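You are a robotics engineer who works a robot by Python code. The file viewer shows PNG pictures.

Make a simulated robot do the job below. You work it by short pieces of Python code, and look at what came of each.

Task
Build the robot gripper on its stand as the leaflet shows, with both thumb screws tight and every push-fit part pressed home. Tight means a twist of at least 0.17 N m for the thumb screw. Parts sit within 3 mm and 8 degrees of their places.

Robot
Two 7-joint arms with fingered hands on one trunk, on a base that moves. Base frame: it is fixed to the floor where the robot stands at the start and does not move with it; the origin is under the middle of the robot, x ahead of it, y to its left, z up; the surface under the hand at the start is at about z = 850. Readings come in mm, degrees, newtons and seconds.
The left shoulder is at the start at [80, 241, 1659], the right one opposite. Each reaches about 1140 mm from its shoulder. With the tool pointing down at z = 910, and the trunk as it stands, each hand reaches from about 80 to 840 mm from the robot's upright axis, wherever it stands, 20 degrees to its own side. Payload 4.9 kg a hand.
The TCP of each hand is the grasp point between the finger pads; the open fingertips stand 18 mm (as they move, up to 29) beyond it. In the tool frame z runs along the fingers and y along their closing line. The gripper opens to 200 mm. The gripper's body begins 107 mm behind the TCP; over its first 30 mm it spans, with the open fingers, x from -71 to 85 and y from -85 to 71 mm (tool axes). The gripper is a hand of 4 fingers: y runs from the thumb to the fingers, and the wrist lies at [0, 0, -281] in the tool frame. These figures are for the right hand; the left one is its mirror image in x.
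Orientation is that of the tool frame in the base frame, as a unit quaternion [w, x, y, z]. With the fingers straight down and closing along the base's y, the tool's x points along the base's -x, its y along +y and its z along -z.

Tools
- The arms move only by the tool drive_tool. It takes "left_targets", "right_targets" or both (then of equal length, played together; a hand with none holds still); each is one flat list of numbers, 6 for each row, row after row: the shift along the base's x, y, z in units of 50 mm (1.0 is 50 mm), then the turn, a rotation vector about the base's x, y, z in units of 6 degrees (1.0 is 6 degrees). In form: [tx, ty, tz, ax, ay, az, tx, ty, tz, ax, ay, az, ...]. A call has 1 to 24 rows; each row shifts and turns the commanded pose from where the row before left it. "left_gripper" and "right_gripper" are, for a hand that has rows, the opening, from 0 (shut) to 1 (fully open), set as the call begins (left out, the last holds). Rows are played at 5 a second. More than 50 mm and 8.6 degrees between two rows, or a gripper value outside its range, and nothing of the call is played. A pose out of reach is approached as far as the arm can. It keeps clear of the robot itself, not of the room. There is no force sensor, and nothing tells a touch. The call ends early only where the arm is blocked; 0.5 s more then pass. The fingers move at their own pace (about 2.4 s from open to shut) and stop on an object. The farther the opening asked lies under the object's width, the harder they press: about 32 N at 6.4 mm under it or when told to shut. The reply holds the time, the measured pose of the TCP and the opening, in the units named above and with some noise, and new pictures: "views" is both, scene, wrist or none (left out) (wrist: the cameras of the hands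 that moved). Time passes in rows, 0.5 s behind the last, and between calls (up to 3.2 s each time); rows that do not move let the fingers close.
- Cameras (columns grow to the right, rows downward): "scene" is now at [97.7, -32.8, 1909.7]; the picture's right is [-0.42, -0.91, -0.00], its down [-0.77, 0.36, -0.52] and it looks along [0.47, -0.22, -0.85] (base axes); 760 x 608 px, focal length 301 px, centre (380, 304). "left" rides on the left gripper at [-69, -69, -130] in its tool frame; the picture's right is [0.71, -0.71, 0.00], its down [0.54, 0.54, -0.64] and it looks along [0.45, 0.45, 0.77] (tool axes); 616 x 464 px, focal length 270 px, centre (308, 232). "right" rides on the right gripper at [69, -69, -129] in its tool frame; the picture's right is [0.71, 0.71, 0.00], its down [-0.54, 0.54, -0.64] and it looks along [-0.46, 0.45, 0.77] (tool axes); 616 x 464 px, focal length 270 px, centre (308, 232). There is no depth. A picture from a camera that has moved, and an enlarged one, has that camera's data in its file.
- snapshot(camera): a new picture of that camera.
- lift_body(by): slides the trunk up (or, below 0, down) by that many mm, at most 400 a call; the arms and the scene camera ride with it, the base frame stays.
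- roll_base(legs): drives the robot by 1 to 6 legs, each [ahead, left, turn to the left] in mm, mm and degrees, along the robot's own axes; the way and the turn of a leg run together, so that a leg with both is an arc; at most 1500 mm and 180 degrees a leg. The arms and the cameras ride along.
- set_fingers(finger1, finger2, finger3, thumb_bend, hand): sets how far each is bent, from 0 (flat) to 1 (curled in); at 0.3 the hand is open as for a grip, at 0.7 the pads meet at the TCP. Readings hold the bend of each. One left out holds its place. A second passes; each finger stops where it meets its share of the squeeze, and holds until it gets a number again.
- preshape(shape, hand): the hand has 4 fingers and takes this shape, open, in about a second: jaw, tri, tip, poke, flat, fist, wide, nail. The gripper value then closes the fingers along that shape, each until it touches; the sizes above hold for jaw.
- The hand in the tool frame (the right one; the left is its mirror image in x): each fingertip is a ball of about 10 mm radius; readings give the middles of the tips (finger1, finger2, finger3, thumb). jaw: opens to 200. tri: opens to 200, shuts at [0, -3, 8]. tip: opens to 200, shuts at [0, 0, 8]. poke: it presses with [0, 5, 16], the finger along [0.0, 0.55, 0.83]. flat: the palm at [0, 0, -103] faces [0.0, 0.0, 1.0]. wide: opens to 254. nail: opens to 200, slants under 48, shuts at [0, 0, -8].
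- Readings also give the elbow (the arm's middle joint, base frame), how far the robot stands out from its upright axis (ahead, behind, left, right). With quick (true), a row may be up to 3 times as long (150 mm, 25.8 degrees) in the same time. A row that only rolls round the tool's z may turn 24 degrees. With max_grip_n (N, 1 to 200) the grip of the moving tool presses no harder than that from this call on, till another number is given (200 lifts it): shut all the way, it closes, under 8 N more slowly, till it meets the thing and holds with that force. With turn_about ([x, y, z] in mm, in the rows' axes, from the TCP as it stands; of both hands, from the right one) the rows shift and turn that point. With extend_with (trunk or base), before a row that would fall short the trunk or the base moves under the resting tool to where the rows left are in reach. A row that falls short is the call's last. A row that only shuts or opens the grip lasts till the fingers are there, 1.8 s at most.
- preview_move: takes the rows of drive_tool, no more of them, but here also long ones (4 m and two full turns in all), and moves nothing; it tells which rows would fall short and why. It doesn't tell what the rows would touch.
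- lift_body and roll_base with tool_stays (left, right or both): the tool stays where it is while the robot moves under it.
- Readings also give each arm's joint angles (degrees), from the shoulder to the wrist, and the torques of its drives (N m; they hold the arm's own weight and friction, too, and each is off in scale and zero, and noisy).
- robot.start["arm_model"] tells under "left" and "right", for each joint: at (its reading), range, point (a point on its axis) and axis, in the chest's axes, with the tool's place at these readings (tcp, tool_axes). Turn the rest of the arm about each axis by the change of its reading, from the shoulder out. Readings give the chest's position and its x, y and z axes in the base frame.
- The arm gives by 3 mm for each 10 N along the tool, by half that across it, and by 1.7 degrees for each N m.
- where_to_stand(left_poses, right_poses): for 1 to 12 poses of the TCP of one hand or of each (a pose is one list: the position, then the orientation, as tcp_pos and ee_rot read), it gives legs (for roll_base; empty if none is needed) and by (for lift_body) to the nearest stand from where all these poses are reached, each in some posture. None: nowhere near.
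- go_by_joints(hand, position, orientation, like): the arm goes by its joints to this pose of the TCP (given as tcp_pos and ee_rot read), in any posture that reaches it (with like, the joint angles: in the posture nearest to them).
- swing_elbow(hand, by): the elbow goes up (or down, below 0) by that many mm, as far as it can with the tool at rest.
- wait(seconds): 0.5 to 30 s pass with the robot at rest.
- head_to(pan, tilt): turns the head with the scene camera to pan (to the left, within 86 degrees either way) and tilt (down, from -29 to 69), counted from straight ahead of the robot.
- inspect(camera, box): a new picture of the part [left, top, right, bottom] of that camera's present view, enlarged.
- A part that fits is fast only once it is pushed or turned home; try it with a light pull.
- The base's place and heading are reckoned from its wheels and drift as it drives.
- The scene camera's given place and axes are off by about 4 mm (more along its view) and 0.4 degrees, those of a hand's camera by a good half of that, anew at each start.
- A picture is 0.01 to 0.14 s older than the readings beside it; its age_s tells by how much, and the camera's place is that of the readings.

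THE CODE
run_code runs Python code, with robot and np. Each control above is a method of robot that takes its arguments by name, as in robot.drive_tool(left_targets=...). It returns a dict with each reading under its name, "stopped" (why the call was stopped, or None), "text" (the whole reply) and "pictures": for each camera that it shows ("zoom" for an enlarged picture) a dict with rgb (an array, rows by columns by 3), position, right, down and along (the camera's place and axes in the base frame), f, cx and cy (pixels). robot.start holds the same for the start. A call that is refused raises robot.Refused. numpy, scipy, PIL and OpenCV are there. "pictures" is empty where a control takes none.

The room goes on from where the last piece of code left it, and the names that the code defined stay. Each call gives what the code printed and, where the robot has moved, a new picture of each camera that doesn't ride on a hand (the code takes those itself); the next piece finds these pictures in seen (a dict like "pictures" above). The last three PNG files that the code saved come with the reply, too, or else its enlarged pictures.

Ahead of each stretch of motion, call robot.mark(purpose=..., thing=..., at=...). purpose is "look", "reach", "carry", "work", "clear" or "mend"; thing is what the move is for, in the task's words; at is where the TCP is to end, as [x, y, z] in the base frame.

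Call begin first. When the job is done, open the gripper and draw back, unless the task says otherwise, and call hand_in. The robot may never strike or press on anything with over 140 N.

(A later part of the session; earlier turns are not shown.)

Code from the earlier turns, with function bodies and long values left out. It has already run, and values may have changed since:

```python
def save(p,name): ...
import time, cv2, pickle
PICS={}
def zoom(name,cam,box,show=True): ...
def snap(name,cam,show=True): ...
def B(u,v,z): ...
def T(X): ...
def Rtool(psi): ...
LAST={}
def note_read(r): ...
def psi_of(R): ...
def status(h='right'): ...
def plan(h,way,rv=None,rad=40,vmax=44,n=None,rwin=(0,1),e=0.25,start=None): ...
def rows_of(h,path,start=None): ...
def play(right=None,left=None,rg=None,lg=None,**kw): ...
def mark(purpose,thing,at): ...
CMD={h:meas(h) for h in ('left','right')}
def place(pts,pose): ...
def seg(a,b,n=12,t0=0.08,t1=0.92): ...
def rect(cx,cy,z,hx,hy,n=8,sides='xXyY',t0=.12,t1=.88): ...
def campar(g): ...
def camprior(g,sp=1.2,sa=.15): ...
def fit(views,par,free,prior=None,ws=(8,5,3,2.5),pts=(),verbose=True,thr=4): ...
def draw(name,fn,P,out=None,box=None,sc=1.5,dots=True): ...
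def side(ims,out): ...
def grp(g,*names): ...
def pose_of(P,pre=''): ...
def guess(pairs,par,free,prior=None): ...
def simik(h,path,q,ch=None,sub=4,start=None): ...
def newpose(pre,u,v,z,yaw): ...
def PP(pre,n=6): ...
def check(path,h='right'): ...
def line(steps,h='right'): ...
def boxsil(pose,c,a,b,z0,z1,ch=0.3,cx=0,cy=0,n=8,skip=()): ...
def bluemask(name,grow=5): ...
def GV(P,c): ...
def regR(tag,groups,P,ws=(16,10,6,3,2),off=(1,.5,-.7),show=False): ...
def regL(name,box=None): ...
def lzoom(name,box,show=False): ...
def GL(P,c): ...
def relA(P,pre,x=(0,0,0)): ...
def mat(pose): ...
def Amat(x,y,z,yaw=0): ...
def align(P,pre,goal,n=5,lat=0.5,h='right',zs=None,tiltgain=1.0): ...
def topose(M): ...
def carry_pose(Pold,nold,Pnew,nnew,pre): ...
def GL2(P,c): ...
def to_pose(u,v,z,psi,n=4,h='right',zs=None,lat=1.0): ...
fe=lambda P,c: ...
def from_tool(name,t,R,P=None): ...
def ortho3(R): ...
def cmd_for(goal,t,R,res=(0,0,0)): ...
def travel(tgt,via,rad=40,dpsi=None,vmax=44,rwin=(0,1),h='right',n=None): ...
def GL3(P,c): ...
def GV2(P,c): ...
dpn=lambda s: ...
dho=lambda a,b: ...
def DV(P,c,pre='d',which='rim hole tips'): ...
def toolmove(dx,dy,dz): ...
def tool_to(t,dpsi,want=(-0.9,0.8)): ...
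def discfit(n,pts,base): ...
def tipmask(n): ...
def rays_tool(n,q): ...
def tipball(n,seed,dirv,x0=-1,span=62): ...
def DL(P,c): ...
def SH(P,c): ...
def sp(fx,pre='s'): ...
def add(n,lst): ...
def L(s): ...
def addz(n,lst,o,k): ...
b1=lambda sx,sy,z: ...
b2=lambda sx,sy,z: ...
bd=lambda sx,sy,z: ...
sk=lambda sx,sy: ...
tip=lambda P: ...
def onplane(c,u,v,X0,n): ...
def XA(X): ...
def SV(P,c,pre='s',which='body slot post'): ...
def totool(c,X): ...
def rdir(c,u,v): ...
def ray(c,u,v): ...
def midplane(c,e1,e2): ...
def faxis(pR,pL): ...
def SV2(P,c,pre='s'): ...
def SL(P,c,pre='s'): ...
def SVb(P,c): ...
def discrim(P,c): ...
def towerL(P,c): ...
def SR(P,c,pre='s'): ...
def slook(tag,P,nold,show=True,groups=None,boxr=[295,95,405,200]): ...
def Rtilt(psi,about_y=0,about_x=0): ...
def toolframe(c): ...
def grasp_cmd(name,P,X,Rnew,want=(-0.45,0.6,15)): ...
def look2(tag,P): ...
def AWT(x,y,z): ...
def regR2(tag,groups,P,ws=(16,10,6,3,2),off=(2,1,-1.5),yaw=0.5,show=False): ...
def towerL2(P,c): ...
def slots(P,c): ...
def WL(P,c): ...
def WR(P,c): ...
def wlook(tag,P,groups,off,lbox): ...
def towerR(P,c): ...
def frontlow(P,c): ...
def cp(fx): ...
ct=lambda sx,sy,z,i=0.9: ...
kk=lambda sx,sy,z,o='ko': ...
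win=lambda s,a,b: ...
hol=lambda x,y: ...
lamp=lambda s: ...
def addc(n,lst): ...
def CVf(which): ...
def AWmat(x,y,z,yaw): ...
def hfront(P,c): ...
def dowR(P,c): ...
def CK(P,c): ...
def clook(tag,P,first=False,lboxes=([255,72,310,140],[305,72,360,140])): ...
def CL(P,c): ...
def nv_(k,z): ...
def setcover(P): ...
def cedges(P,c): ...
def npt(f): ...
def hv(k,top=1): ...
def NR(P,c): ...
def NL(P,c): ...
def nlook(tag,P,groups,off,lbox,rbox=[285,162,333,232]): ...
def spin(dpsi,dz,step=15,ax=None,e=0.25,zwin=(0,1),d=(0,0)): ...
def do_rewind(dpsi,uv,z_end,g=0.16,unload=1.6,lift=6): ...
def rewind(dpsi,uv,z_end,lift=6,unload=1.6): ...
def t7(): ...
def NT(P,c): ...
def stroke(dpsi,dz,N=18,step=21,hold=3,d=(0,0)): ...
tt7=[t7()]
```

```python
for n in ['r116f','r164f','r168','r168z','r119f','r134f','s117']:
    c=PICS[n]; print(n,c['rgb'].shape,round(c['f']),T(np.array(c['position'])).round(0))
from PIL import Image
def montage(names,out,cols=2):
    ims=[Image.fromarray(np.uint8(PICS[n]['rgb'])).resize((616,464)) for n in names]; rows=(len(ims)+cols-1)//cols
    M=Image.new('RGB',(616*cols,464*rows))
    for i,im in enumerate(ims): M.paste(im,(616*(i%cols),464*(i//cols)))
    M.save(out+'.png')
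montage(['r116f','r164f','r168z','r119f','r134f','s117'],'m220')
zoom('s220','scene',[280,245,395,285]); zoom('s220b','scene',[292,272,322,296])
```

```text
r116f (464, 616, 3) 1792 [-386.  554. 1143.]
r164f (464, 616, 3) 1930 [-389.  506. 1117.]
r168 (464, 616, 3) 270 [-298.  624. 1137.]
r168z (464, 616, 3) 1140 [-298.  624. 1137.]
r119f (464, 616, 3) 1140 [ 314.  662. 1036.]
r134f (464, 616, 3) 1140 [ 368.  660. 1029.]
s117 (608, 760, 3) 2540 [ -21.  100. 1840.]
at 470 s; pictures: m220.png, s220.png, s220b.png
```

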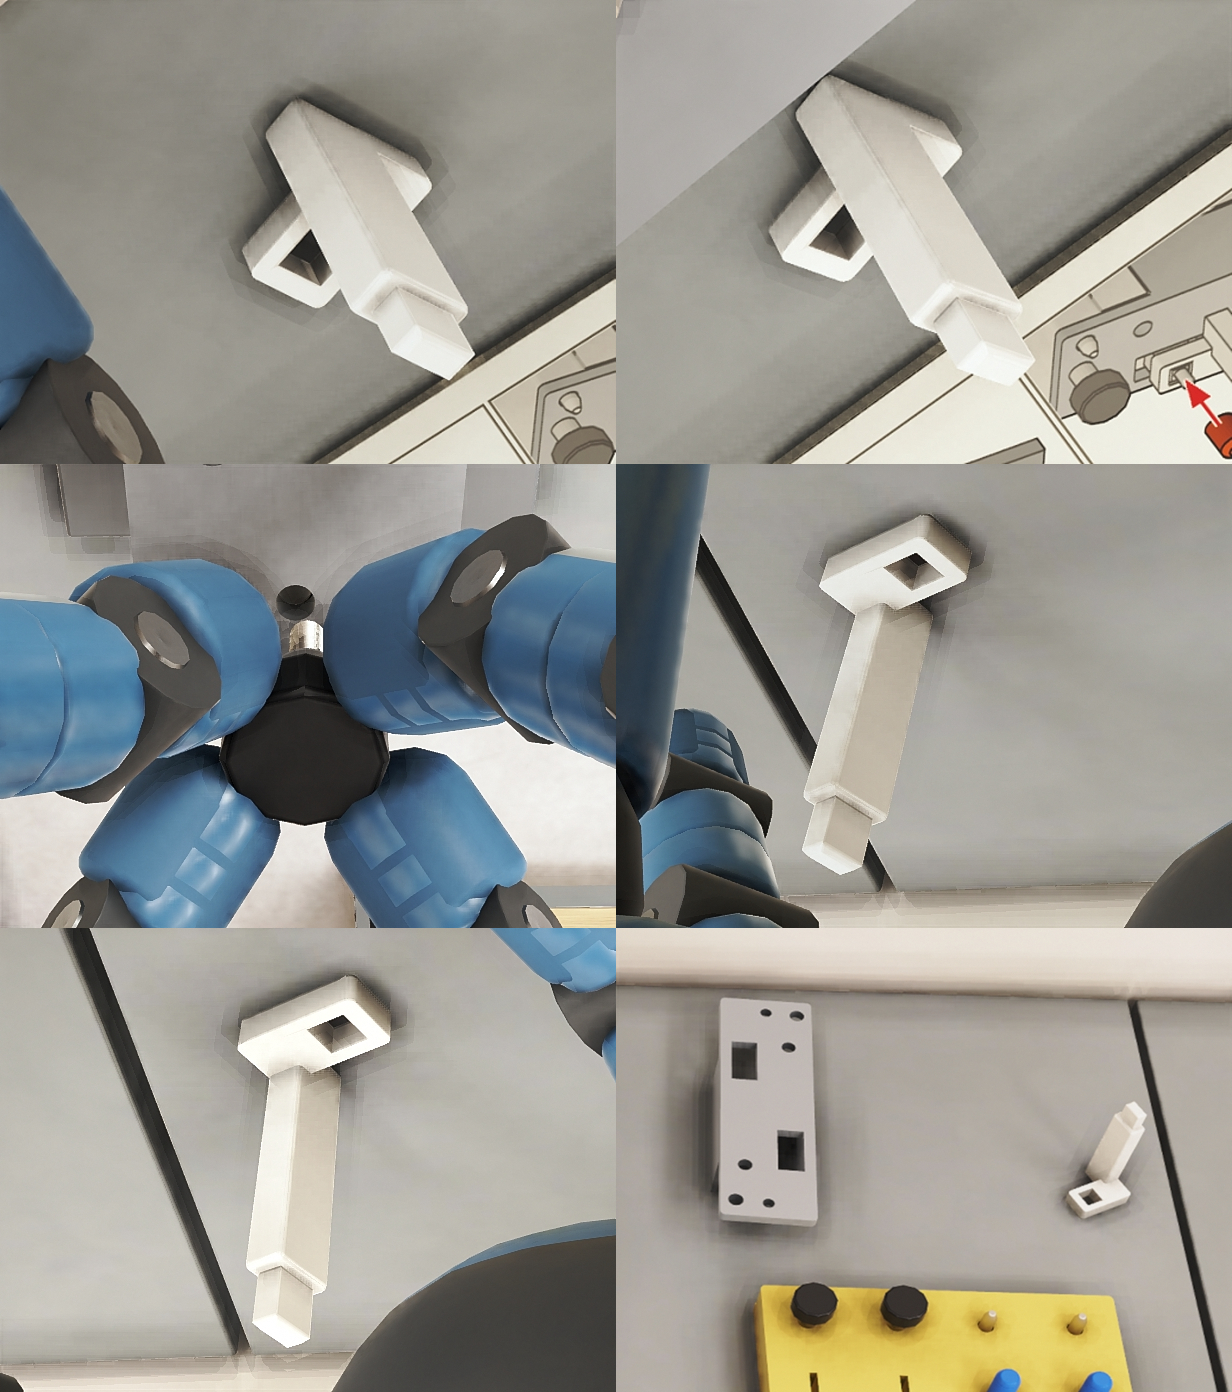

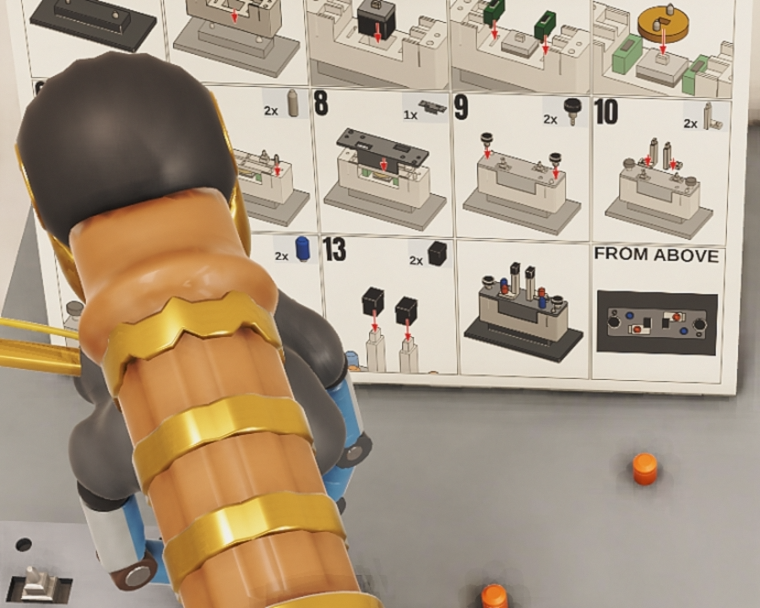

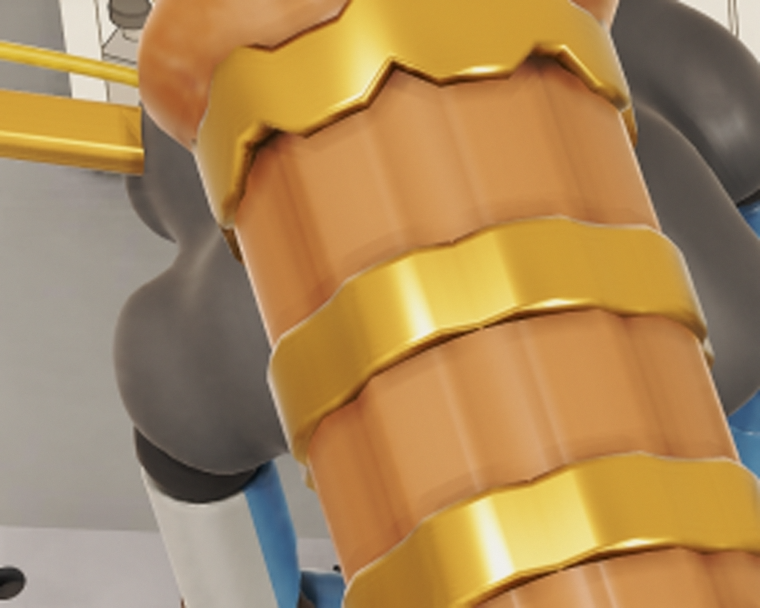

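```python
def crop(n,box,s=2.5,grid=20):
    im=Image.fromarray(np.uint8(PICS[n]['rgb'])).crop(box); im=im.resize((int(im.width*s),int(im.height*s)),Image.BICUBIC); a=np.array(im)
    for x in range((box[0]//grid+1)*grid,box[2],grid):
        X=int((x-box[0])*s); cv2.line(a,(X,0),(X,8),(255,0,0),1); cv2.putText(a,str(x),(X-12,20),0,0.38,(255,0,0),1,cv2.LINE_AA)
    for y in range((box[1]//grid+1)*grid,box[3],grid):
        Y=int((y-box[1])*s); cv2.line(a,(0,Y),(8,Y),(255,0,0),1); cv2.putText(a,str(y),(10,Y+4),0,0.38,(255,0,0),1,cv2.LINE_AA)
    return a
def hcat(ims,out):
    H=max(i.shape[0] for i in ims); Image.fromarray(np.concatenate([np.pad(i,((0,H-i.shape[0]),(0,4),(0,0))) for i in ims],1)).save(out+'.png')
hcat([crop('r134f',(220,30,420,430),2),crop('r119f',(170,30,370,430),2),crop('s117',(430,160,550,300),4)],'c1')
hcat([crop('r116f',(220,80,500,400),2),crop('r164f',(140,60,440,400),2)],'c2')
hcat([crop('r186',(90,15,180,105),6,10),crop('r168',(90,15,190,115),5.4,10)],'c3')
```

```text
at 470 s; pictures: c1.png, c2.png, c3.png
```

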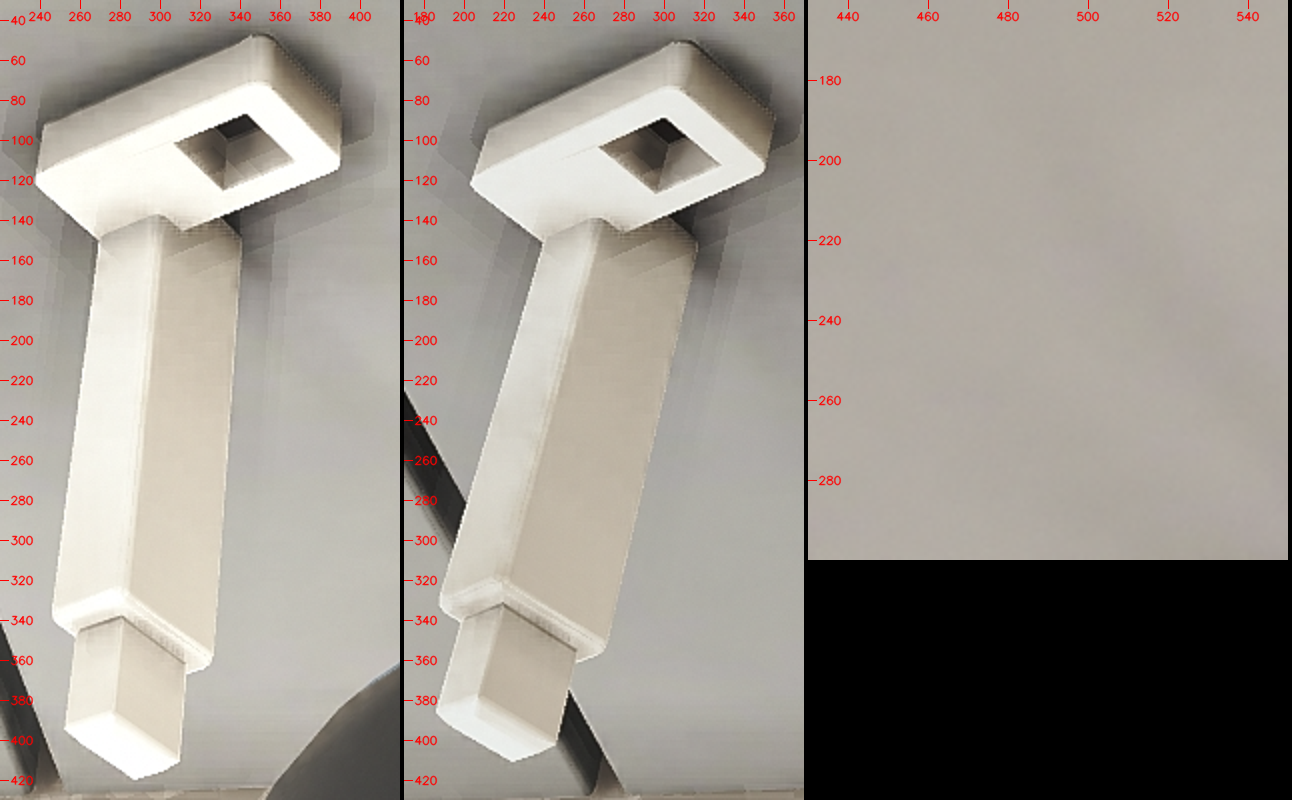

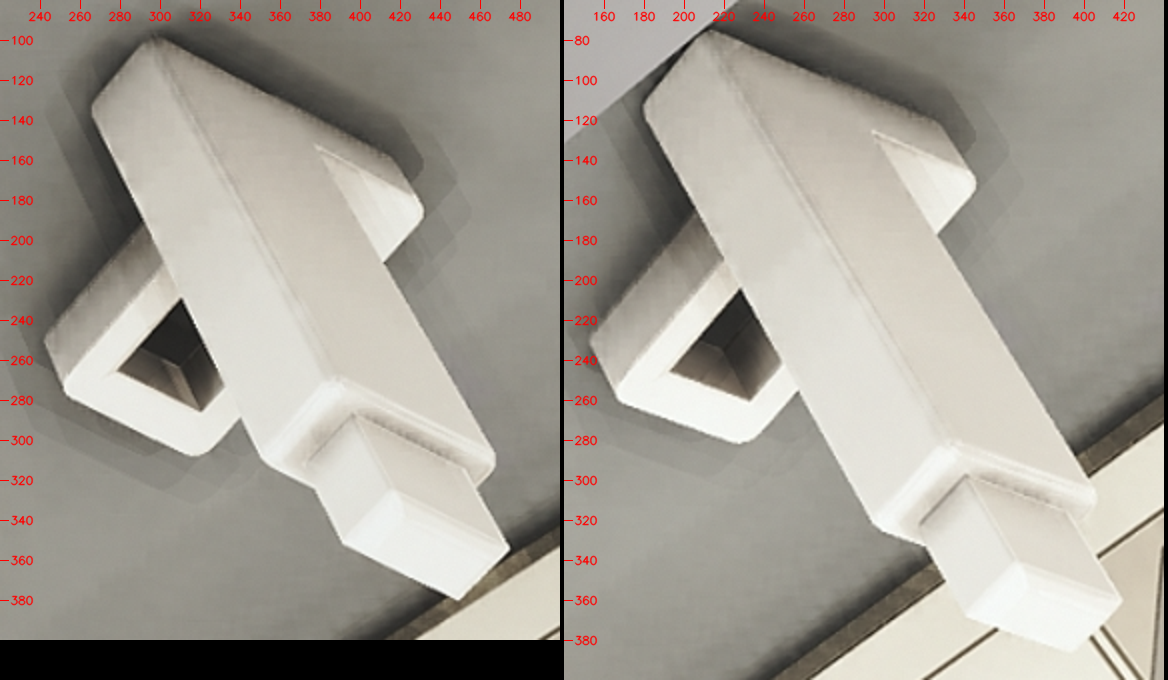

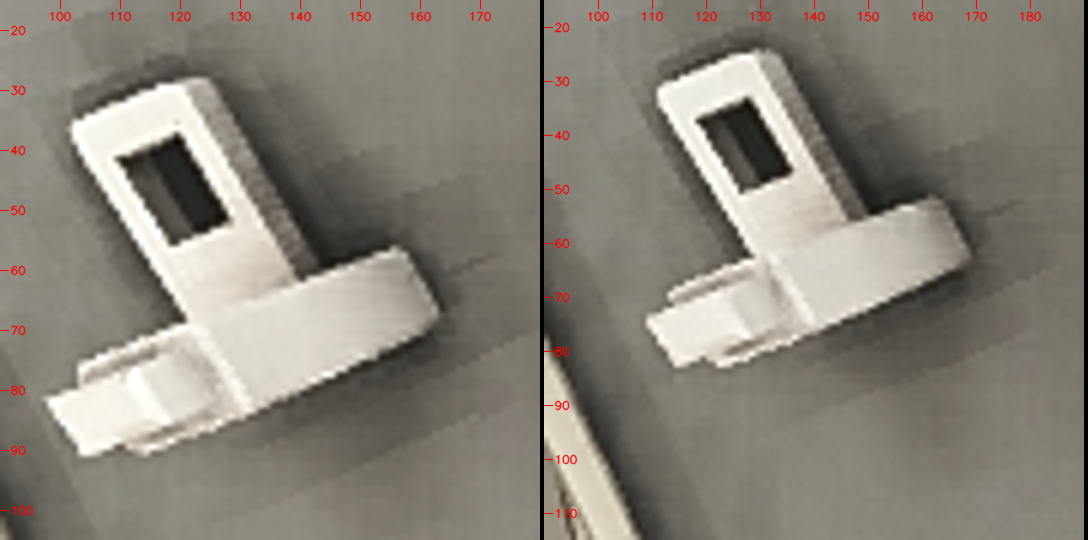

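```python
FM=dict(fx0=-10.,fx1=25.,fy=9.,ft=8.,hh=5.3,ux0=15.,uy0=5.,uy1=22.,uz=55.,tx0=17.,tx1=23.,ty0=8.,ty1=19.,tz=67.)
def fp(pre,*c):
    def f(P):
        g=lambda s: 0. if s==0 else (-P[s[1:]] if s[0]=='-' else P[s])
        return place([g(s) for s in c],pose_of(P,pre))
    return f
obs={'r134f':('j',[(307,101,'hh','-hh','ft'),(344,87,'-hh','-hh','ft'),(367,110,'-hh','hh','ft'),(331,125,'hh','hh','ft'),(236,120,'fx1','-fy','ft'),(349,69,'fx0','-fy','ft'),(392,112,'fx0','fy','ft'),(352,44,'fx0','-fy',0),(300,136,'ux0','uy0','ft'),(342,148,'ux0','uy1',0),(281,327,'ux0','uy0','uz'),(246,341,'fx1','uy0','uz'),(327,364,'ux0','uy1','uz'),(281,338,'tx0','ty0','uz'),(259,346,'tx1','ty0','uz'),(313,361,'tx0','ty1','uz'),(277,388,'tx0','ty0','tz'),(252,396,'tx1','ty0','tz'),(288,420,'tx1','ty1','tz'),(311,411,'tx0','ty1','tz')]),
'r119f':('j',[(267,103.5,'hh','-hh','ft'),(300.5,89,'-hh','-hh','ft'),(329,112,'-hh','hh','ft'),(296,126.5,'hh','hh','ft'),(219.5,331.5,'tx0','ty0','uz'),(200.5,338.5,'tx1','ty0','uz'),(256.5,355,'tx0','ty1','uz'),(224.5,411,'tx1','ty1','tz'),(186,387,'tx1','ty0','tz'),(246.5,402.5,'tx0','ty1','tz')]),
'r116f':('k',[(279.5,265.5,'-hh','hh','ft'),(311,229,'hh','hh','ft'),(321,286,'-hh','-hh','ft'),(297.5,97.5,'fx1','uy1',0),(265.5,134,'ux0','uy1',0),(377.5,153,'fx1','uy0','ft'),(397.5,287,'tx1','ty1','uz'),(373.5,312,'tx0','ty1','uz'),(451,312,'tx1','ty0','uz'),(391.5,351,'tx0','ty1','tz'),(449,380.5,'tx0','ty0','tz'),(475.5,354.5,'tx1','ty0','tz')]),
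'r164f':('k',[(192.5,246,'-hh','hh','ft'),(229,204.5,'hh','hh','ft'),(233.5,261,'-hh','-hh','ft'),(213,74,'fx1','uy1',0),(179.5,111,'ux0','uy1',0),(294.5,125,'fx1','uy0','ft'),(342.5,297,'tx1','ty1','uz'),(318,323,'tx0','ty1','uz'),(391.5,311,'tx1','ty0','uz'),(341,368.5,'tx0','ty1','tz'),(395,387,'tx0','ty0','tz'),(419,360.5,'tx1','ty0','tz')]),
'r186':('k',[(109.2,41.3,'-hh','-hh','ft'),(120,37,'-hh','hh','ft'),(128.3,51.7,'hh','hh','ft'),(118.5,56,'hh','-hh','ft'),(163.7,67.5,'fx1','uy1',0),(157.2,55.8,'ux0','uy1',0),(97.2,81.3,'tx0','ty0','tz'),(103.7,91.3,'tx1','ty0','tz')])}
P=dict(FM); P.update(newpose('j',405,871,846.7,25)); P.update(newpose('k',-335,765,846.7,-150)); pr={}; free=list(FM)+['ju','jv','jyaw','ku','kv','kyaw']; pairs=[]
for i,(n,(pre,L)) in enumerate(obs.items()):
    g='F%d'%i; grp(g,n); cp_=campar(g); P.update(cp_); pr.update(camprior(g,1.2,.15)); free+=list(cp_)
    pairs+=[(n,u,v,fp(pre,*c)) for u,v,*c in L]
P=guess(pairs,P,free,pr); PF=P
for pre in 'jk': print(pre,T(place(((P['ux0']+P['fx1'])/2,(P['uy0']+P['uy1'])/2,0),pose_of(P,pre))).round(1))
```

```text
guess {'fx0': -9.65, 'fx1': 23.89, 'fy': 8.9, 'ft': 7.73, 'hh': 5.15, 'ux0': 14.65, 'uy0': 5.07, 'uy1': 21.7, 'uz': 57.76, 'tx0': 16.3, 'tx1': 22.33, 'ty0': 7.71, 'ty1': 19.37, 'tz': 68.81, 'ju': 405.58, 'jv': 870.56, 'jyaw': 27.29, 'ku': -323.39, 'kv': 778.51, 'kyaw': -164.5, 'F0_x': 0.83, 'F0_y': 0.43, 'F0_z': -0.24, 'F0_a': 0.09, 'F0_b': 0.03, 'F0_c': 0.01, 'F1_x': -0.83, 'F1_y': -0.43, 'F1_z': 0.31, 'F1_a': -0.06, 'F1_b': 0.09, 'F1_c': -0.01, 'F2_x': -0.16, 'F2_y': -1.2, 'F2_z': 0.23, 'F2_a': -0.14, 'F2_b': 0.0, 'F2_c': -0.03, 'F3_x': -0.14, 'F3_y': -0.1, 'F3_z': 0.33, 'F3_a': -0.14, 'F3_b': 0.1, 'F3_c': -0.03, 'F4_x': 0.3, 'F4_y': 1.3, 'F4_z': -0.01, 'F4_a': 0.06, 'F4_b': -0.04, 'F4_c':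 0.04} rms 0.89
j [416.6 891.3 846.7]
k [-338.4  760.5  846.7]
at 470 s; pictures: none, as the robot has not moved
```

```python
FM={k:PF[k] for k in FM}
pre=line([(0,0,1.5),(0,0,3),(0,0,7,3),(0,0,9,7),(-3,6,7,8.4),(-8,12,4,8.4),(-10,14,1,8.4),(-10,14,0,8.4),(-8,12,0,8.4),(-5,8,0,8.4),(-2,3,0,6)]); c=CMD['right']; CMD['right']=pre[-1]
print(T(pre[-1][0]),psi_of(pre[-1][1]))
dp=(285.5-psi_of(pre[-1][1]))%360
path=plan('right',[B(*w) for w in [(-335,755,1005),(-338,760.5,950)]],[0,0,dp],rad=25,vmax=46,n=24,e=0.2,er=0.08,rwin=(0,1)); CMD['right']=c
check(pre+path); a=np.array([np.r_[T(p),psi_of(R)] for p,R in path]); print(a.round(0)[::2],((np.diff(a[:,3])+180)%360-180).max())
def reach(poses):
    pa=[(B(u,v,z),Rtool(ps)) for u,v,z,ps in poses]
    q=LAST['right_joint angles']; p0,R0=CMD['right']; full=[]; c=CMD['right']
    for (u,v,z,ps,) in poses:
        dp=ps-reach.psi; reach.psi=ps; seg_=plan('right',[B(u,v,z)],[0,0,dp],vmax=44); CMD['right']=seg_[-1]; full+=seg_
        qs=simik('right',full,q); print((u,v,z,ps),qs[-1].round(0))
    CMD['right']=c
reach.psi=37; reach([(-280,690,1015,100),(-338,760.5,950,285.5),(-338,760.5,900,285.5),(-338,760.5,1000,285.5),(-301,626,1035,269),(-301,626,1010,269)])
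```

```text
[-283.31350705  692.00847192 1015.5       ] 103.39999999999985
rows 35 q end [ -16.   51.    4.   29.   -3.  -81. -155.] min margin [ 52.  73.  90.  27. 138.   9.  17.] max step 8.0 leaf 28.4
[[-284.  693. 1015.  106.]
 [-289.  698. 1014.  122.]
 [-296.  707. 1013.  138.]
 [-304.  717. 1011.  154.]
 [-312.  727. 1010.  170.]
 [-320.  737. 1008.  186.]
 [-327.  746. 1003.  203.]
 [-333.  752.  994.  219.]
 [-336.  756.  982.  235.]
 [-337.  758.  970.  251.]
 [-338.  760.  958.  267.]
 [-338.  760.  951.  282.]] 8.08863114242925
(-280, 690, 1015, 100) [ -47.   26.   43.   86.  -18. -105.   19.]
(-338, 760.5, 950, 285.5) [ -35.   23.   25.   86.  -10. -106. -160.]
(-338, 760.5, 900, 285.5) [ -43.   25.   38.   86.  -16. -105. -165.]
(-338, 760.5, 1000, 285.5) [ -33.   22.   23.   86.   -9. -107. -159.]
(-301, 626, 1035, 269) [ -22.   21.    8.   86.   -3. -107. -138.]
(-301, 626, 1010, 269) [ -21.   21.    6.   86.   -2. -107. -138.]
at 470 s; pictures: none, as the robot has not moved
```

```python
def reach(poses,psi0=None):
    q=LAST['right_joint angles']; full=[]; c=CMD['right']; ps0=psi_of(c[1]) if psi0 is None else psi0
    for (u,v,z,ps,) in poses:
        if full: CMD['right']=full[-1]
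        seg_=plan('right',[B(u,v,z)],[0,0,ps-ps0],vmax=44); ps0=ps; full+=seg_; CMD['right']=c
        qs=simik('right',full,q); print((u,v,z,ps),qs[-1].round(0))
    return full
full=reach([(-280,690,1015,100),(-338,760.5,950,285.5),(-338,760.5,900,285.5),(-338,760.5,1000,285.5),(-301,626,1035,269),(-301,626,1010,269)])
way=[(B(-260,660,1015),Rtool(70)),(B(-300,715,1015),Rtool(150)),(B(-330,750,1000),Rtool(220)),(B(-338,760.5,950),Rtool(285.5)),(B(-338,760.5,910),Rtool(285.5)),(B(-338,760.5,898),Rtool(285.5)),(B(-338,760.5,1000),Rtool(285.5)),(B(-301,626,1035),Rtool(269))]
print(robot.preview_move(right_targets=rows_of('right',way))['text'][:900]); print(LAST['trunk travel left (down, up)'])
```

```text
(-280, 690, 1015, 100) [ -38.   37.   40.   72.  -23. -102.   17.]
(-338, 760.5, 950, 285.5) [ -16.   51.    4.   29.   -3.  -81. -155.]
(-338, 760.5, 900, 285.5) [-103.  -66.   87.  147.   -9. -115.  -47.]
(-338, 760.5, 1000, 285.5) [-107.  -51.   88.   93.   51.  -90. -106.]
(-301, 626, 1035, 269) [-107.  -46.   91.  103.   47.  -99.  -85.]
(-301, 626, 1010, 269) [-107.  -45.   90.  101.   45.  -98.  -86.]
right hand would fall short: row 5, 6 (row 5: the arm is stretched; short by 18.0 mm and 0.0 degrees; another posture of the arm reaches the last pose; with extend_with the robot looks for a place from which the rows are in reach)
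right fingertips at the last pose, as now bent (base frame): [[688.0, -31.0, 1026.0], [680.0, -6.0, 1026.0], [706.0, 2.0, 1025.0], [713.0, -24.0, 1026.0]]
[-606.0, 234.0]
at 470 s; pictures: scene
```

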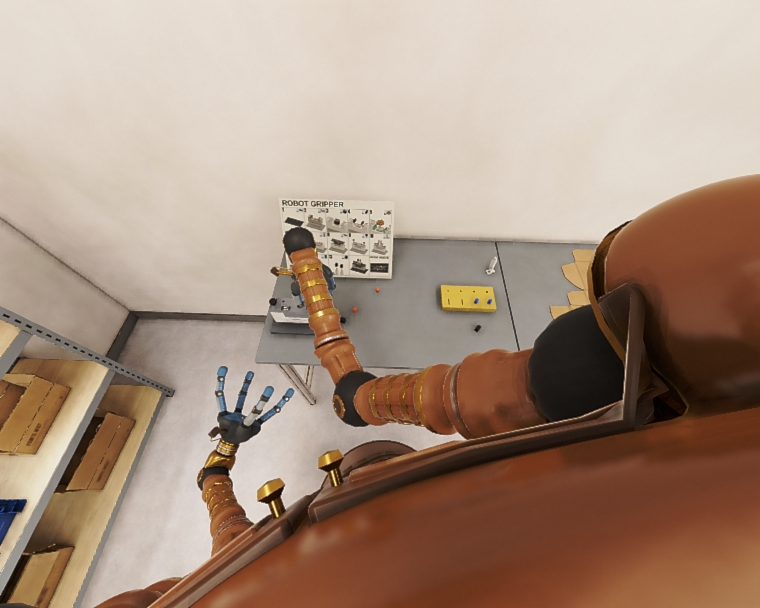

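```python
print('left tcp',T(np.array(LAST['left_tcp_pos'])).round(0))
pre=line([(0,0,1.5),(0,0,3),(0,0,7,3),(0,0,9,7),(-2,4,7,8.4),(-4,7,4,8.4),(-6,9,1,8.4),(-7,10,0,8.4),(-7,10,0,8.4),(-7,10,0,8.4),(-6,9,0,8.4),(-5,7,0,8.4),(-3,4,0,8.4),(-1,2,0,6)]); c=CMD['right']; CMD['right']=pre[-1]
dp=(285.5-psi_of(pre[-1][1]))%360
path=plan('right',[B(*w) for w in [(-336,757,1014),(-338,760.5,957)]],[0,0,dp],rad=20,vmax=46,n=24,e=0.2,er=0.08,rwin=(0,0.88)); CMD['right']=c
check(pre+path); a=np.array([np.r_[T(p),psi_of(R)] for p,R in path]); print(a.round(0)[::2],((np.diff(a[:,3])+180)%360-180).max())
mark('clear','thumb screw',tuple(T(pre[-1][0]))); play(right=pre,rg=0.16); status()
zoom('l223','left',[225,60,400,200]); zoom('s223','scene',[262,268,346,342])
```

```text
left tcp [-408.  368.  906.]
rows 38 q end [ -15.   51.    3.   32.   -2.  -82. -154.] min margin [ 52.  73.  90.  30. 138.   9.  18.] max step 7.9 leaf 42.4
[[-286.  696. 1015.  132.]
 [-291.  701. 1015.  147.]
 [-298.  710. 1015.  163.]
 [-306.  720. 1015.  179.]
 [-314.  730. 1015.  195.]
 [-322.  740. 1014.  211.]
 [-330.  749. 1012.  226.]
 [-335.  756. 1002.  242.]
 [-337.  758.  990.  258.]
 [-337.  759.  977.  274.]
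 [-338.  760.  965.  285.]
 [-338.  760.  958.  286.]] 7.919638474409339
right t=473.1 T [-287.5  694.5 1015.9] psi 128.45 tilt [-0.25 -0.06] | cmd [-285.3  695.  1015.5] psi 128.60 err [-2.2 -0.5  0.4] gap 31.9 stop None
   tips [[25.7, 0.2, 8.4], [0.3, 25.4, 7.7], [-26.5, 0.8, 7.7], [-0.2, -25.0, 7.4]] q [-34.5, 36.5, 33.1, 71.1, -19.3, -101.9, -8.8] tau [-0.39, 29.27, -4.68, 11.15, -0.16, -0.28, 0.0]
at 473 s; pictures: scene, l223.png, s223.png
```

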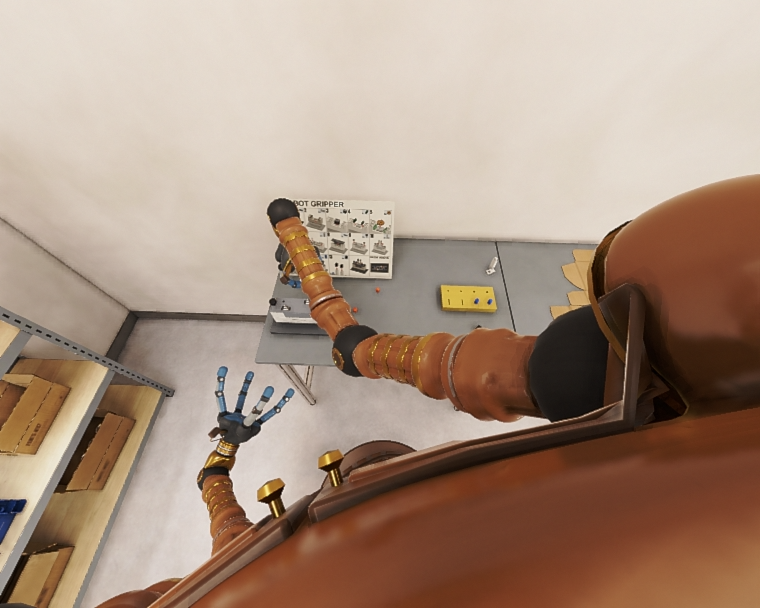

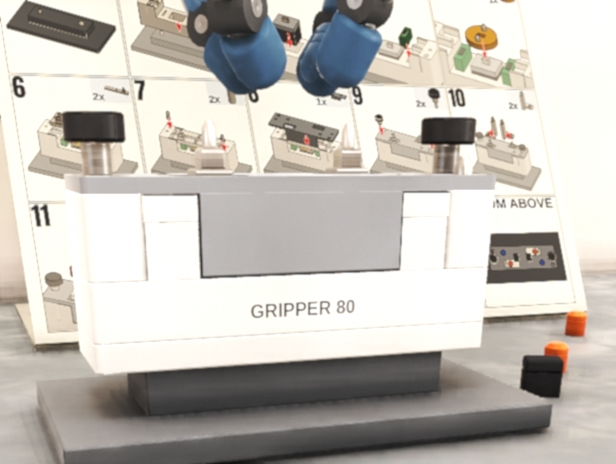

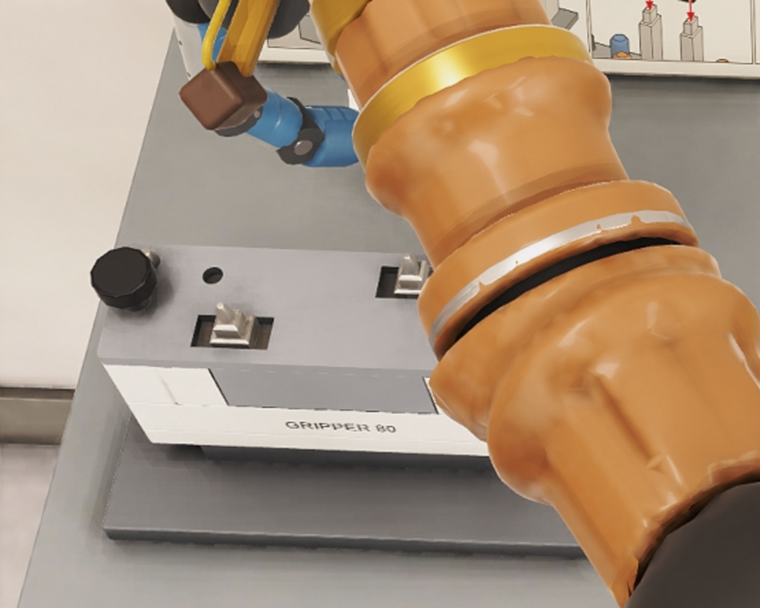

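```python
snap('r224','right',show=False); zoom('r224z','right',[150,0,470,160],show=False)
mark('reach','finger',(-338,760.5,900))
r=robot.preshape(shape='tip',hand='right'); note_read(r)
play(right=path,rg=0.17,max_grip_n=9); status()
snap('r225','right'); zoom('r225z','right',[250,110,370,220]); save(PICS['r224'],'r224.png')
```

```text
right t=479.9 T [-340.2  761.5  956. ] psi 285.39 tilt [ 0.21 -0.09] | cmd [-338.   760.5  957. ] psi 285.50 err [-2.2  1.  -1. ] gap 34.0 stop None
   tips [[144.3, 0.4, -12.2], [-0.1, 25.6, 7.4], [-144.4, -0.5, -12.5], [-0.2, -26.9, 8.2]] q [-14.9, 50.5, 0.4, 31.9, -0.4, -82.4, -153.7] tau [0.23, 35.64, 0.73, 11.19, -0.21, -0.03, -0.04]
at 480 s; pictures: scene, r225.png, r225z.png, r224.png
```

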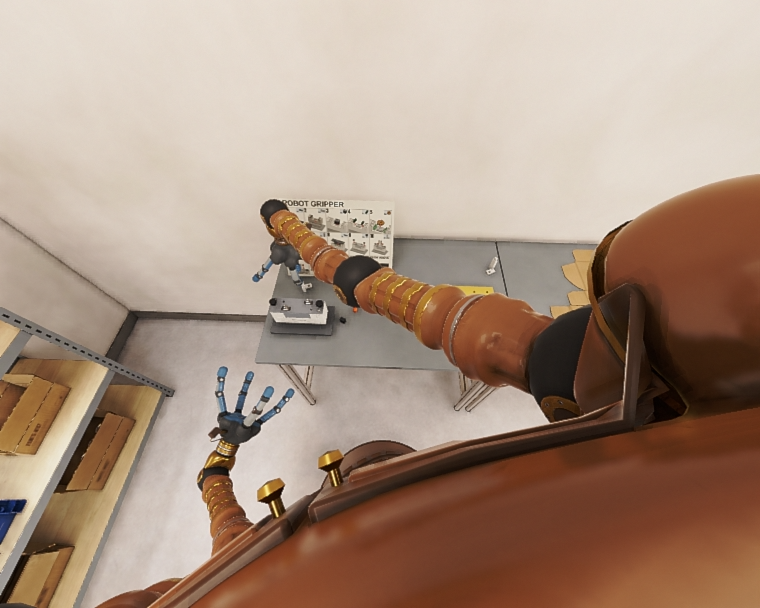

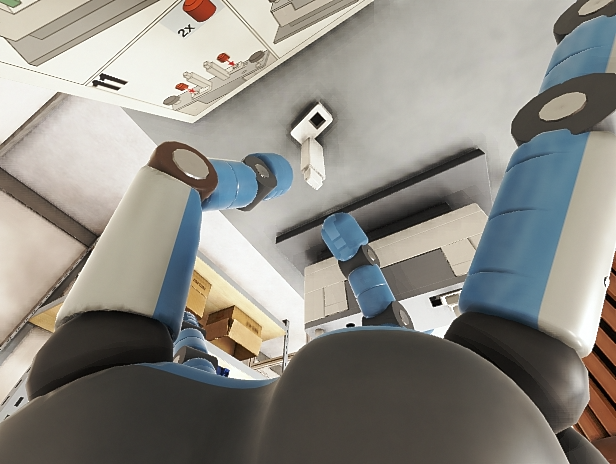

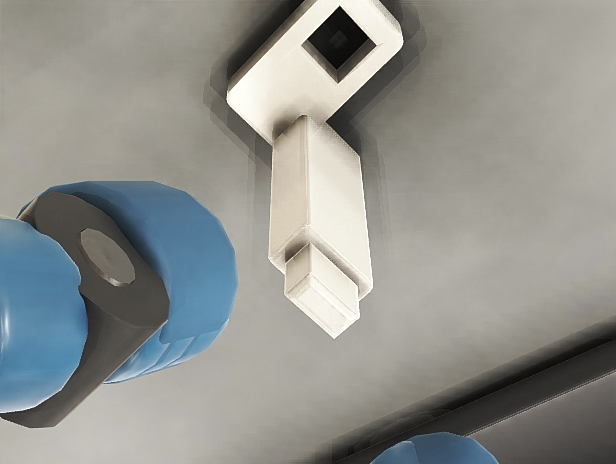

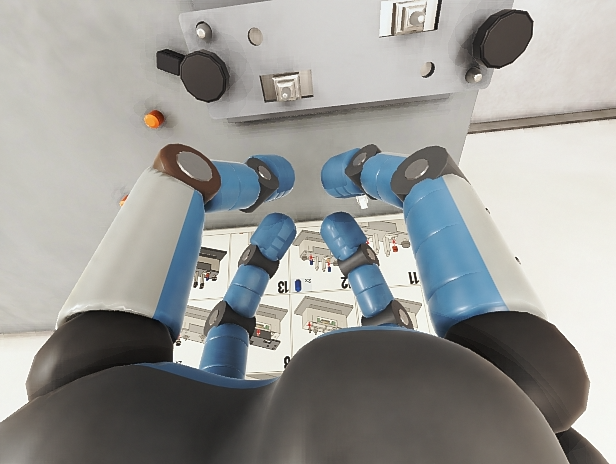

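```python
zoom('r226','right',[280,95,345,195],show=False)
def FV(pre,which='hfut'):
    def f(P,c):
        ps=pose_of(P,pre); out=[]
        if 'h' in which: out+=[place(x,ps) for x in rect(0,0,P['ft'],P['hh'],P['hh'],6)]
        if 'f' in which: out+=[place(seg((0,P['fy']-.3,P['ft']-.3),(P['ux0']-3,P['fy']-.3,P['ft']-.3),6),ps),place(seg((P['fx1']-.3,-7,P['ft']-.3),(P['fx1']-.3,2,P['ft']-.3),6),ps)]
        if 'u' in which: out+=boxsil(ps,c,(P['fx1']-P['ux0'])/2,(P['uy1']-P['uy0'])/2,12,P['uz']-3,ch=0.25,cx=(P['fx1']+P['ux0'])/2,cy=(P['uy1']+P['uy0'])/2,n=10)
        if 't' in which:
            tx=(P['tx0']+P['tx1'])/2; ty=(P['ty0']+P['ty1'])/2; a=(P['tx1']-P['tx0'])/2; b=(P['ty1']-P['ty0'])/2
            out+=boxsil(ps,c,a,b,P['uz']+5,P['tz']-1,ch=0.15,cx=tx,cy=ty,n=4)
            o=place((0,0,0),ps); R=(place(np.eye(3),ps)-o).T; cl=R.T@(np.array(c['position'])-o)
            out+=[place(seg((tx-np.sign(cl[0]-tx)*a,ty-b,P['tz']-.2),(tx-np.sign(cl[0]-tx)*a,ty+b,P['tz']-.2),5,.15,.85),ps),place(seg((tx-a,ty-np.sign(cl[1]-ty)*b,P['tz']-.2),(tx+a,ty-np.sign(cl[1]-ty)*b,P['tz']-.2),4,.2,.8),ps)]
        return out
    return f
P=dict(FM); P.update({k:PF[k] for k in PP('k')})
c=PICS['r225z']
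P=guess([('r225z',339,5,fp('k','-hh','-hh','ft')),('r225z',301,43,fp('k','hh','-hh','ft')),('r225z',338,84,fp('k','hh','hh','ft')),('r225z',378,45,fp('k','-hh','hh','ft')),('r225z',334,339,fp('k','tx1','ty1','tz'))],P,['ku','kv','kyaw','kz'],{'kz':(846.7,1)})
bluemask('r226',3)
P=fit([('r226',FV('k'))],P,['ku','kv','kyaw','kz'],prior={'kz':(846.7,1)},ws=(6,4,3)); side([draw('r226',FV('k'),P,sc=1.3)],'a226')
X=place((18.8,13.4,41),pose_of(P,'k')); print(T(X).round(1),totool(PICS['r226'],X).round(2)); P226=P
print(grasp_cmd('r226',P,X,Rtool(P['kyaw']+90),want=(-0.4,0.5,12.8)))
```

```text
guess {'ku': -320.63, 'kv': 780.07, 'kyaw': -164.71, 'kz': 846.36} rms 1.02
ku=-320.58(0.07), kv=780.37(0.13), kyaw=-163.93(0.16), kz=847.85(0.33)
    ['r226 94/129 med 1.01']
[-334.9  762.3  888.8] [ 3.22  1.73 67.16]
[-333.95552812  760.14992983  902.7078148 ]
at 480 s; pictures: a226.png
```

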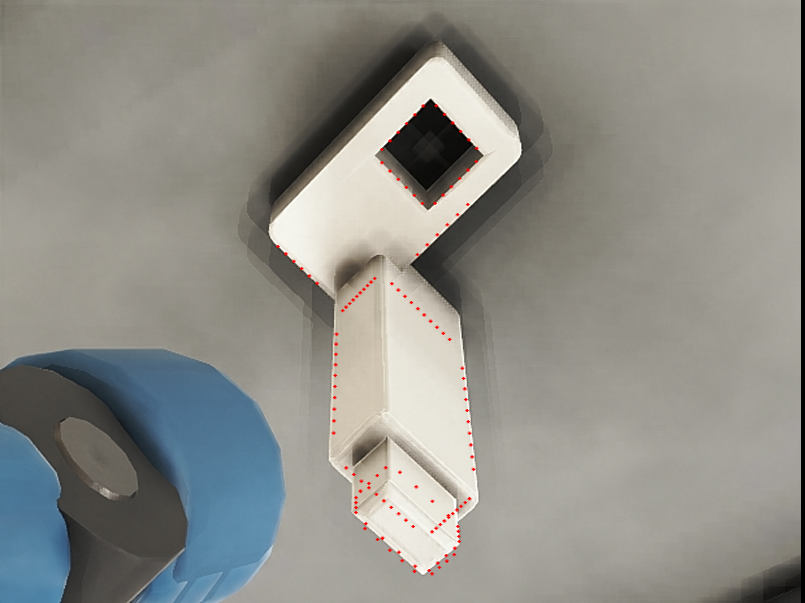

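```python
def trunk(dz):
    r=robot.lift_body(by=dz); note_read(r)
    for h in('left','right'): CMD[h]=(CMD[h][0]+np.array([0,0,dz]),CMD[h][1])
    status(); return r
def vsil(ps,c,x0,x1,y0,y1,z0,z1,n=8,rr=0.8):
    o=place((0,0,0),ps); R=(place(np.eye(3),ps)-o).T; cl=R.T@(np.array(c['position'])-o); out=[]
    C=np.array([(x,y) for x in(x0+rr,x1-rr) for y in(y0+rr,y1-rr)]); d0=C.mean(0)-cl[:2]; d=C-cl[:2]; ang=np.arctan2(d0[0]*d[:,1]-d0[1]*d[:,0],d@d0)
    for i,s in((ang.argmax(),1),(ang.argmin(),-1)):
        e=d[i]/np.linalg.norm(d[i]); p=C[i]+s*rr*np.array([-e[1],e[0]]); out.append(place(seg((p[0],p[1],z0),(p[0],p[1],z1),n,0,1),ps))
    return out
def FV(pre,which='hfut',zu=(12,54)):
    def f(P,c):
        ps=pose_of(P,pre); out=[]
        if 'h' in which: out+=[place(x,ps) for x in rect(0,0,P['ft'],P['hh'],P['hh'],6)]
        if 'f' in which: out+=[place(seg((-7,P['fy']-.2,P['ft']-.4),(P['ux0']-3,P['fy']-.2,P['ft']-.4),6),ps),place(seg((P['fx1']-.2,-7,P['ft']-.4),(P['fx1']-.2,2,P['ft']-.4),6),ps)]
        if 'u' in which: out+=vsil(ps,c,P['ux0'],P['fx1'],P['uy0'],P['uy1'],*zu,n=10,rr=P.get('urr',1.0))
        if 't' in which:
            out+=vsil(ps,c,P['tx0'],P['tx1'],P['ty0'],P['ty1'],P['uz']+6,P['tz']-1.5,n=3,rr=.5)
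            tx=(P['tx0']+P['tx1'])/2; ty=(P['ty0']+P['ty1'])/2; a=(P['tx1']-P['tx0'])/2; b=(P['ty1']-P['ty0'])/2
            o=place((0,0,0),ps); R=(place(np.eye(3),ps)-o).T; cl=R.T@(np.array(c['position'])-o)
            out+=[place(seg((tx-np.sign(cl[0]-tx)*a,ty-b,P['tz']-.2),(tx-np.sign(cl[0]-tx)*a,ty+b,P['tz']-.2),5,.15,.85),ps),place(seg((tx-a,ty-np.sign(cl[1]-ty)*b,P['tz']-.2),(tx+a,ty-np.sign(cl[1]-ty)*b,P['tz']-.2),4,.2,.8),ps)]
        return out
    return f
trunk(-45)
zoom('r227','right',[270,115,360,245],show=False); bluemask('r227',3)
P=fit([('r227',FV('k'))],P226,['ku','kv','kyaw','kz'],prior={'kz':(846.7,1)},ws=(14,8,4,3)); side([draw('r227',FV('k'),P,sc=1.3)],'a227')
X=place((18.8,13.4,41),pose_of(P,'k')); print(T(X).round(1),totool(PICS['r227'],X).round(2)); P227=P
print(grasp_cmd('r227',P,X,Rtool(P['kyaw']+90),want=(-0.4,0.5,12.8)))
```

```text
right t=481.1 T [-339.7  761.7  912. ] psi 285.39 tilt [ 0.21 -0.09] | cmd [-338.   760.5  912. ] psi 285.50 err [-1.7  1.2  0. ] gap 34.0 stop None
   tips [[144.3, 0.4, -12.2], [-0.1, 25.6, 7.4], [-144.4, -0.5, -12.5], [-0.2, -26.9, 8.2]] q [-15.6, 50.5, 2.8, 31.9, -2.3, -82.3, -154.3] tau [0.5, 35.86, 0.5, 11.32, -0.13, -0.07, -0.06]
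ku=-320.32(0.09), kv=780.74(0.15), kyaw=-163.40(0.18), kz=847.22(0.33)
    ['r227 60/71 med 0.50']
[-334.5  762.5  888.2] [ 3.08  1.86 23.82]
[-334.24978659  760.06091372  901.04379558]
at 481 s; pictures: scene, a227.png
```

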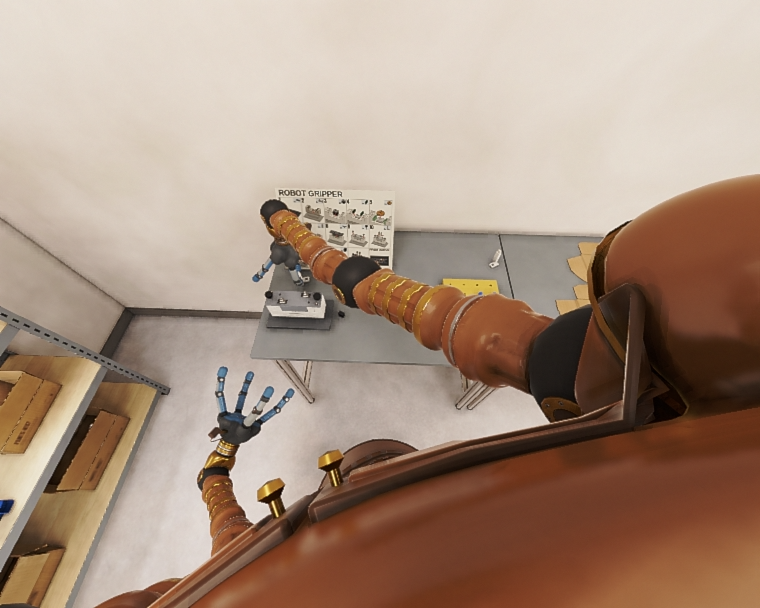

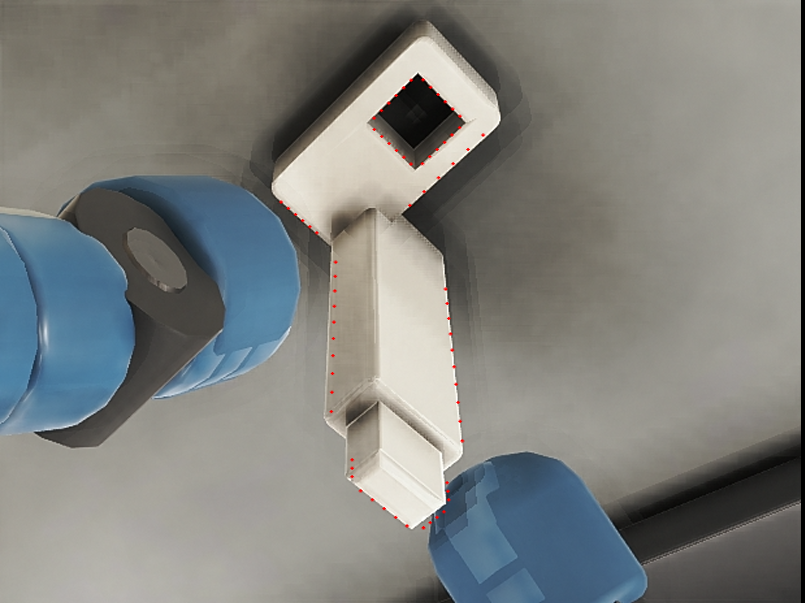

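```python
obs['r227']=('k',[(321.5,56.2,'-hh','-hh','ft'),(282.3,93.1,'hh','-hh','ft'),(319.2,130,'hh','hh','ft'),(358.5,93.1,'-hh','hh','ft'),(290.8,308.5,'tx0','ty0','uz'),(266.2,330,'tx1','ty0','uz'),(340.8,353,'tx0','ty1','uz'),(317.7,407,'tx1','ty1','tz'),(266.2,366,'tx1','ty0','tz'),(343.8,386,'tx0','ty1','tz')])
P=dict(PF); P['urr']=1.0; pr={}; free=['fx1','ft','hh','ux0','uy0','uy1','uz','tx0','tx1','ty0','ty1','tz','ju','jv','jyaw','ku','kv','kyaw']; pts=[]; views=[]
for i,(n,(pre,L)) in enumerate(obs.items()):
    g='F%d'%i; grp(g,n); cp_=campar(g); 
    if g+'_x' not in P: P.update(cp_)
    pr.update(camprior(g,2,.2)); free+=list(cp_); pts+=[(n,u,v,fp(pre,*c),1.5) for u,v,*c in L]
P=guess([p[:4] for p in pts],P,free,pr)
views=[('r134f',FV('j','u')),('r119f',FV('j','u',(14,50))),('r116f',FV('k','u',(25,50))),('r164f',FV('k','u',(25,50))),('r227',FV('k','u',(18,52)))]
P=fit(views,P,free,prior=pr,ws=(7,4,3),pts=pts); PF2=P
side([draw('r227',FV('k'),P,sc=1),draw('r134f',FV('j'),P,sc=1)],'a228'); side([draw('r116f',FV('k'),P,sc=1),draw('r119f',FV('j'),P,sc=1)],'b228')
```

```text
guess {'fx1': 23.91, 'ft': 7.75, 'hh': 5.19, 'ux0': 14.65, 'uy0': 5.11, 'uy1': 21.78, 'uz': 57.9, 'tx0': 16.4, 'tx1': 22.39, 'ty0': 7.74, 'ty1': 19.58, 'tz': 68.82, 'ju': 405.66, 'jv': 870.88, 'jyaw': 27.18, 'ku': -322.36, 'kv': 779.58, 'kyaw': -164.57, 'F0_x': 0.99, 'F0_y': 0.42, 'F0_z': 0.15, 'F0_a': 0.12, 'F0_b': 0.05, 'F0_c': -0.03, 'F1_x': -0.99, 'F1_y': -0.42, 'F1_z': 0.65, 'F1_a': -0.06, 'F1_b': 0.09, 'F1_c': 0.03, 'F2_x': -0.2, 'F2_y': -1.97, 'F2_z': 0.34, 'F2_a': -0.22, 'F2_b': -0.05, 'F2_c': -0.03, 'F3_x': -0.08, 'F3_y': -0.75, 'F3_z': 0.36, 'F3_a': -0.23, 'F3_b': 0.07, 'F3_c': -0.06, 'F4_x': 0.48, 'F4_y': 0.51, 'F4_z': 0.26, 'F4_a': -0.03, 'F4_b': -0.07, 'F4_c': -0.01, 'F5_x':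 -0.2, 'F5_y': 2.21, 'F5_z': 0.98, 'F5_a': -0.05, 'F5_b': -0.08, 'F5_c': -0.0} rms 0.96
fx1=24.08(0.18), ft=7.27(0.33), hh=5.21(0.07), ux0=14.05(0.21), uy0=4.65(0.22), uy1=22.02(0.30), uz=57.50(0.34), tx0=16.23(0.19), tx1=22.23(0.21), ty0=7.64(0.23), ty1=19.48(0.27), tz=68.41(0.35), ju=405.59(1.59), jv=870.92(1.83), jyaw=27.00(0.45), ku=-322.69(1.12), kv=779.55(1.26), kyaw=-164.48(0.39), F0_x=0.52(1.53), F0_y=0.66(1.54), F0_z=-0.60(0.97), F0_a=0.06(0.15), F0_b=-0.02(0.16), F0_c=0.03(0.18), F1_x=-0.53(1.53), F1_y=-0.66(1.54), F1_z=-0.05(1.06), F1_a=-0.04(0.17), F1_b=0.07(0.16), F1_c=-0.03(0.18), F2_x=0.08(1.31), F2_y=-1.88(1.30), F2_z=0.47(1.26), F2_a=-0.15(0.14), F2_b=0.00(0.15), F2_c=-0.06(0.18), F3_x=-0.64(1.36), F3_y=-0.51(1.33), F3_z=0.87(1.19), F3_a=-0.12(0.14), F3_b=0.06(0.15), F3_c=-0.02(0.17), F4_x=0.51(1.46), F4_y=0.52(1.29), F4_z=0.18(1.72), F4_a=0.01(0.18), F4_b=-0.04(0.18), F4_c=0.02(0.19), F5_x=0.06(1.28), F5_y=1.88(1.26), F5_z=0.64(0.95), F5_a=0.10(0.17), F5_b=-0.06(0.15), F5_c=-0.02(0.18)
    ['r134f 20/20 med 0.23', 'r119f 18/20 med 0.22', 'r116f 18/20 med 0.21', 'r164f 20/20 med 0.09', 'r227 20/20 med 0.25']
at 481 s; pictures: a228.png, b228.png
```

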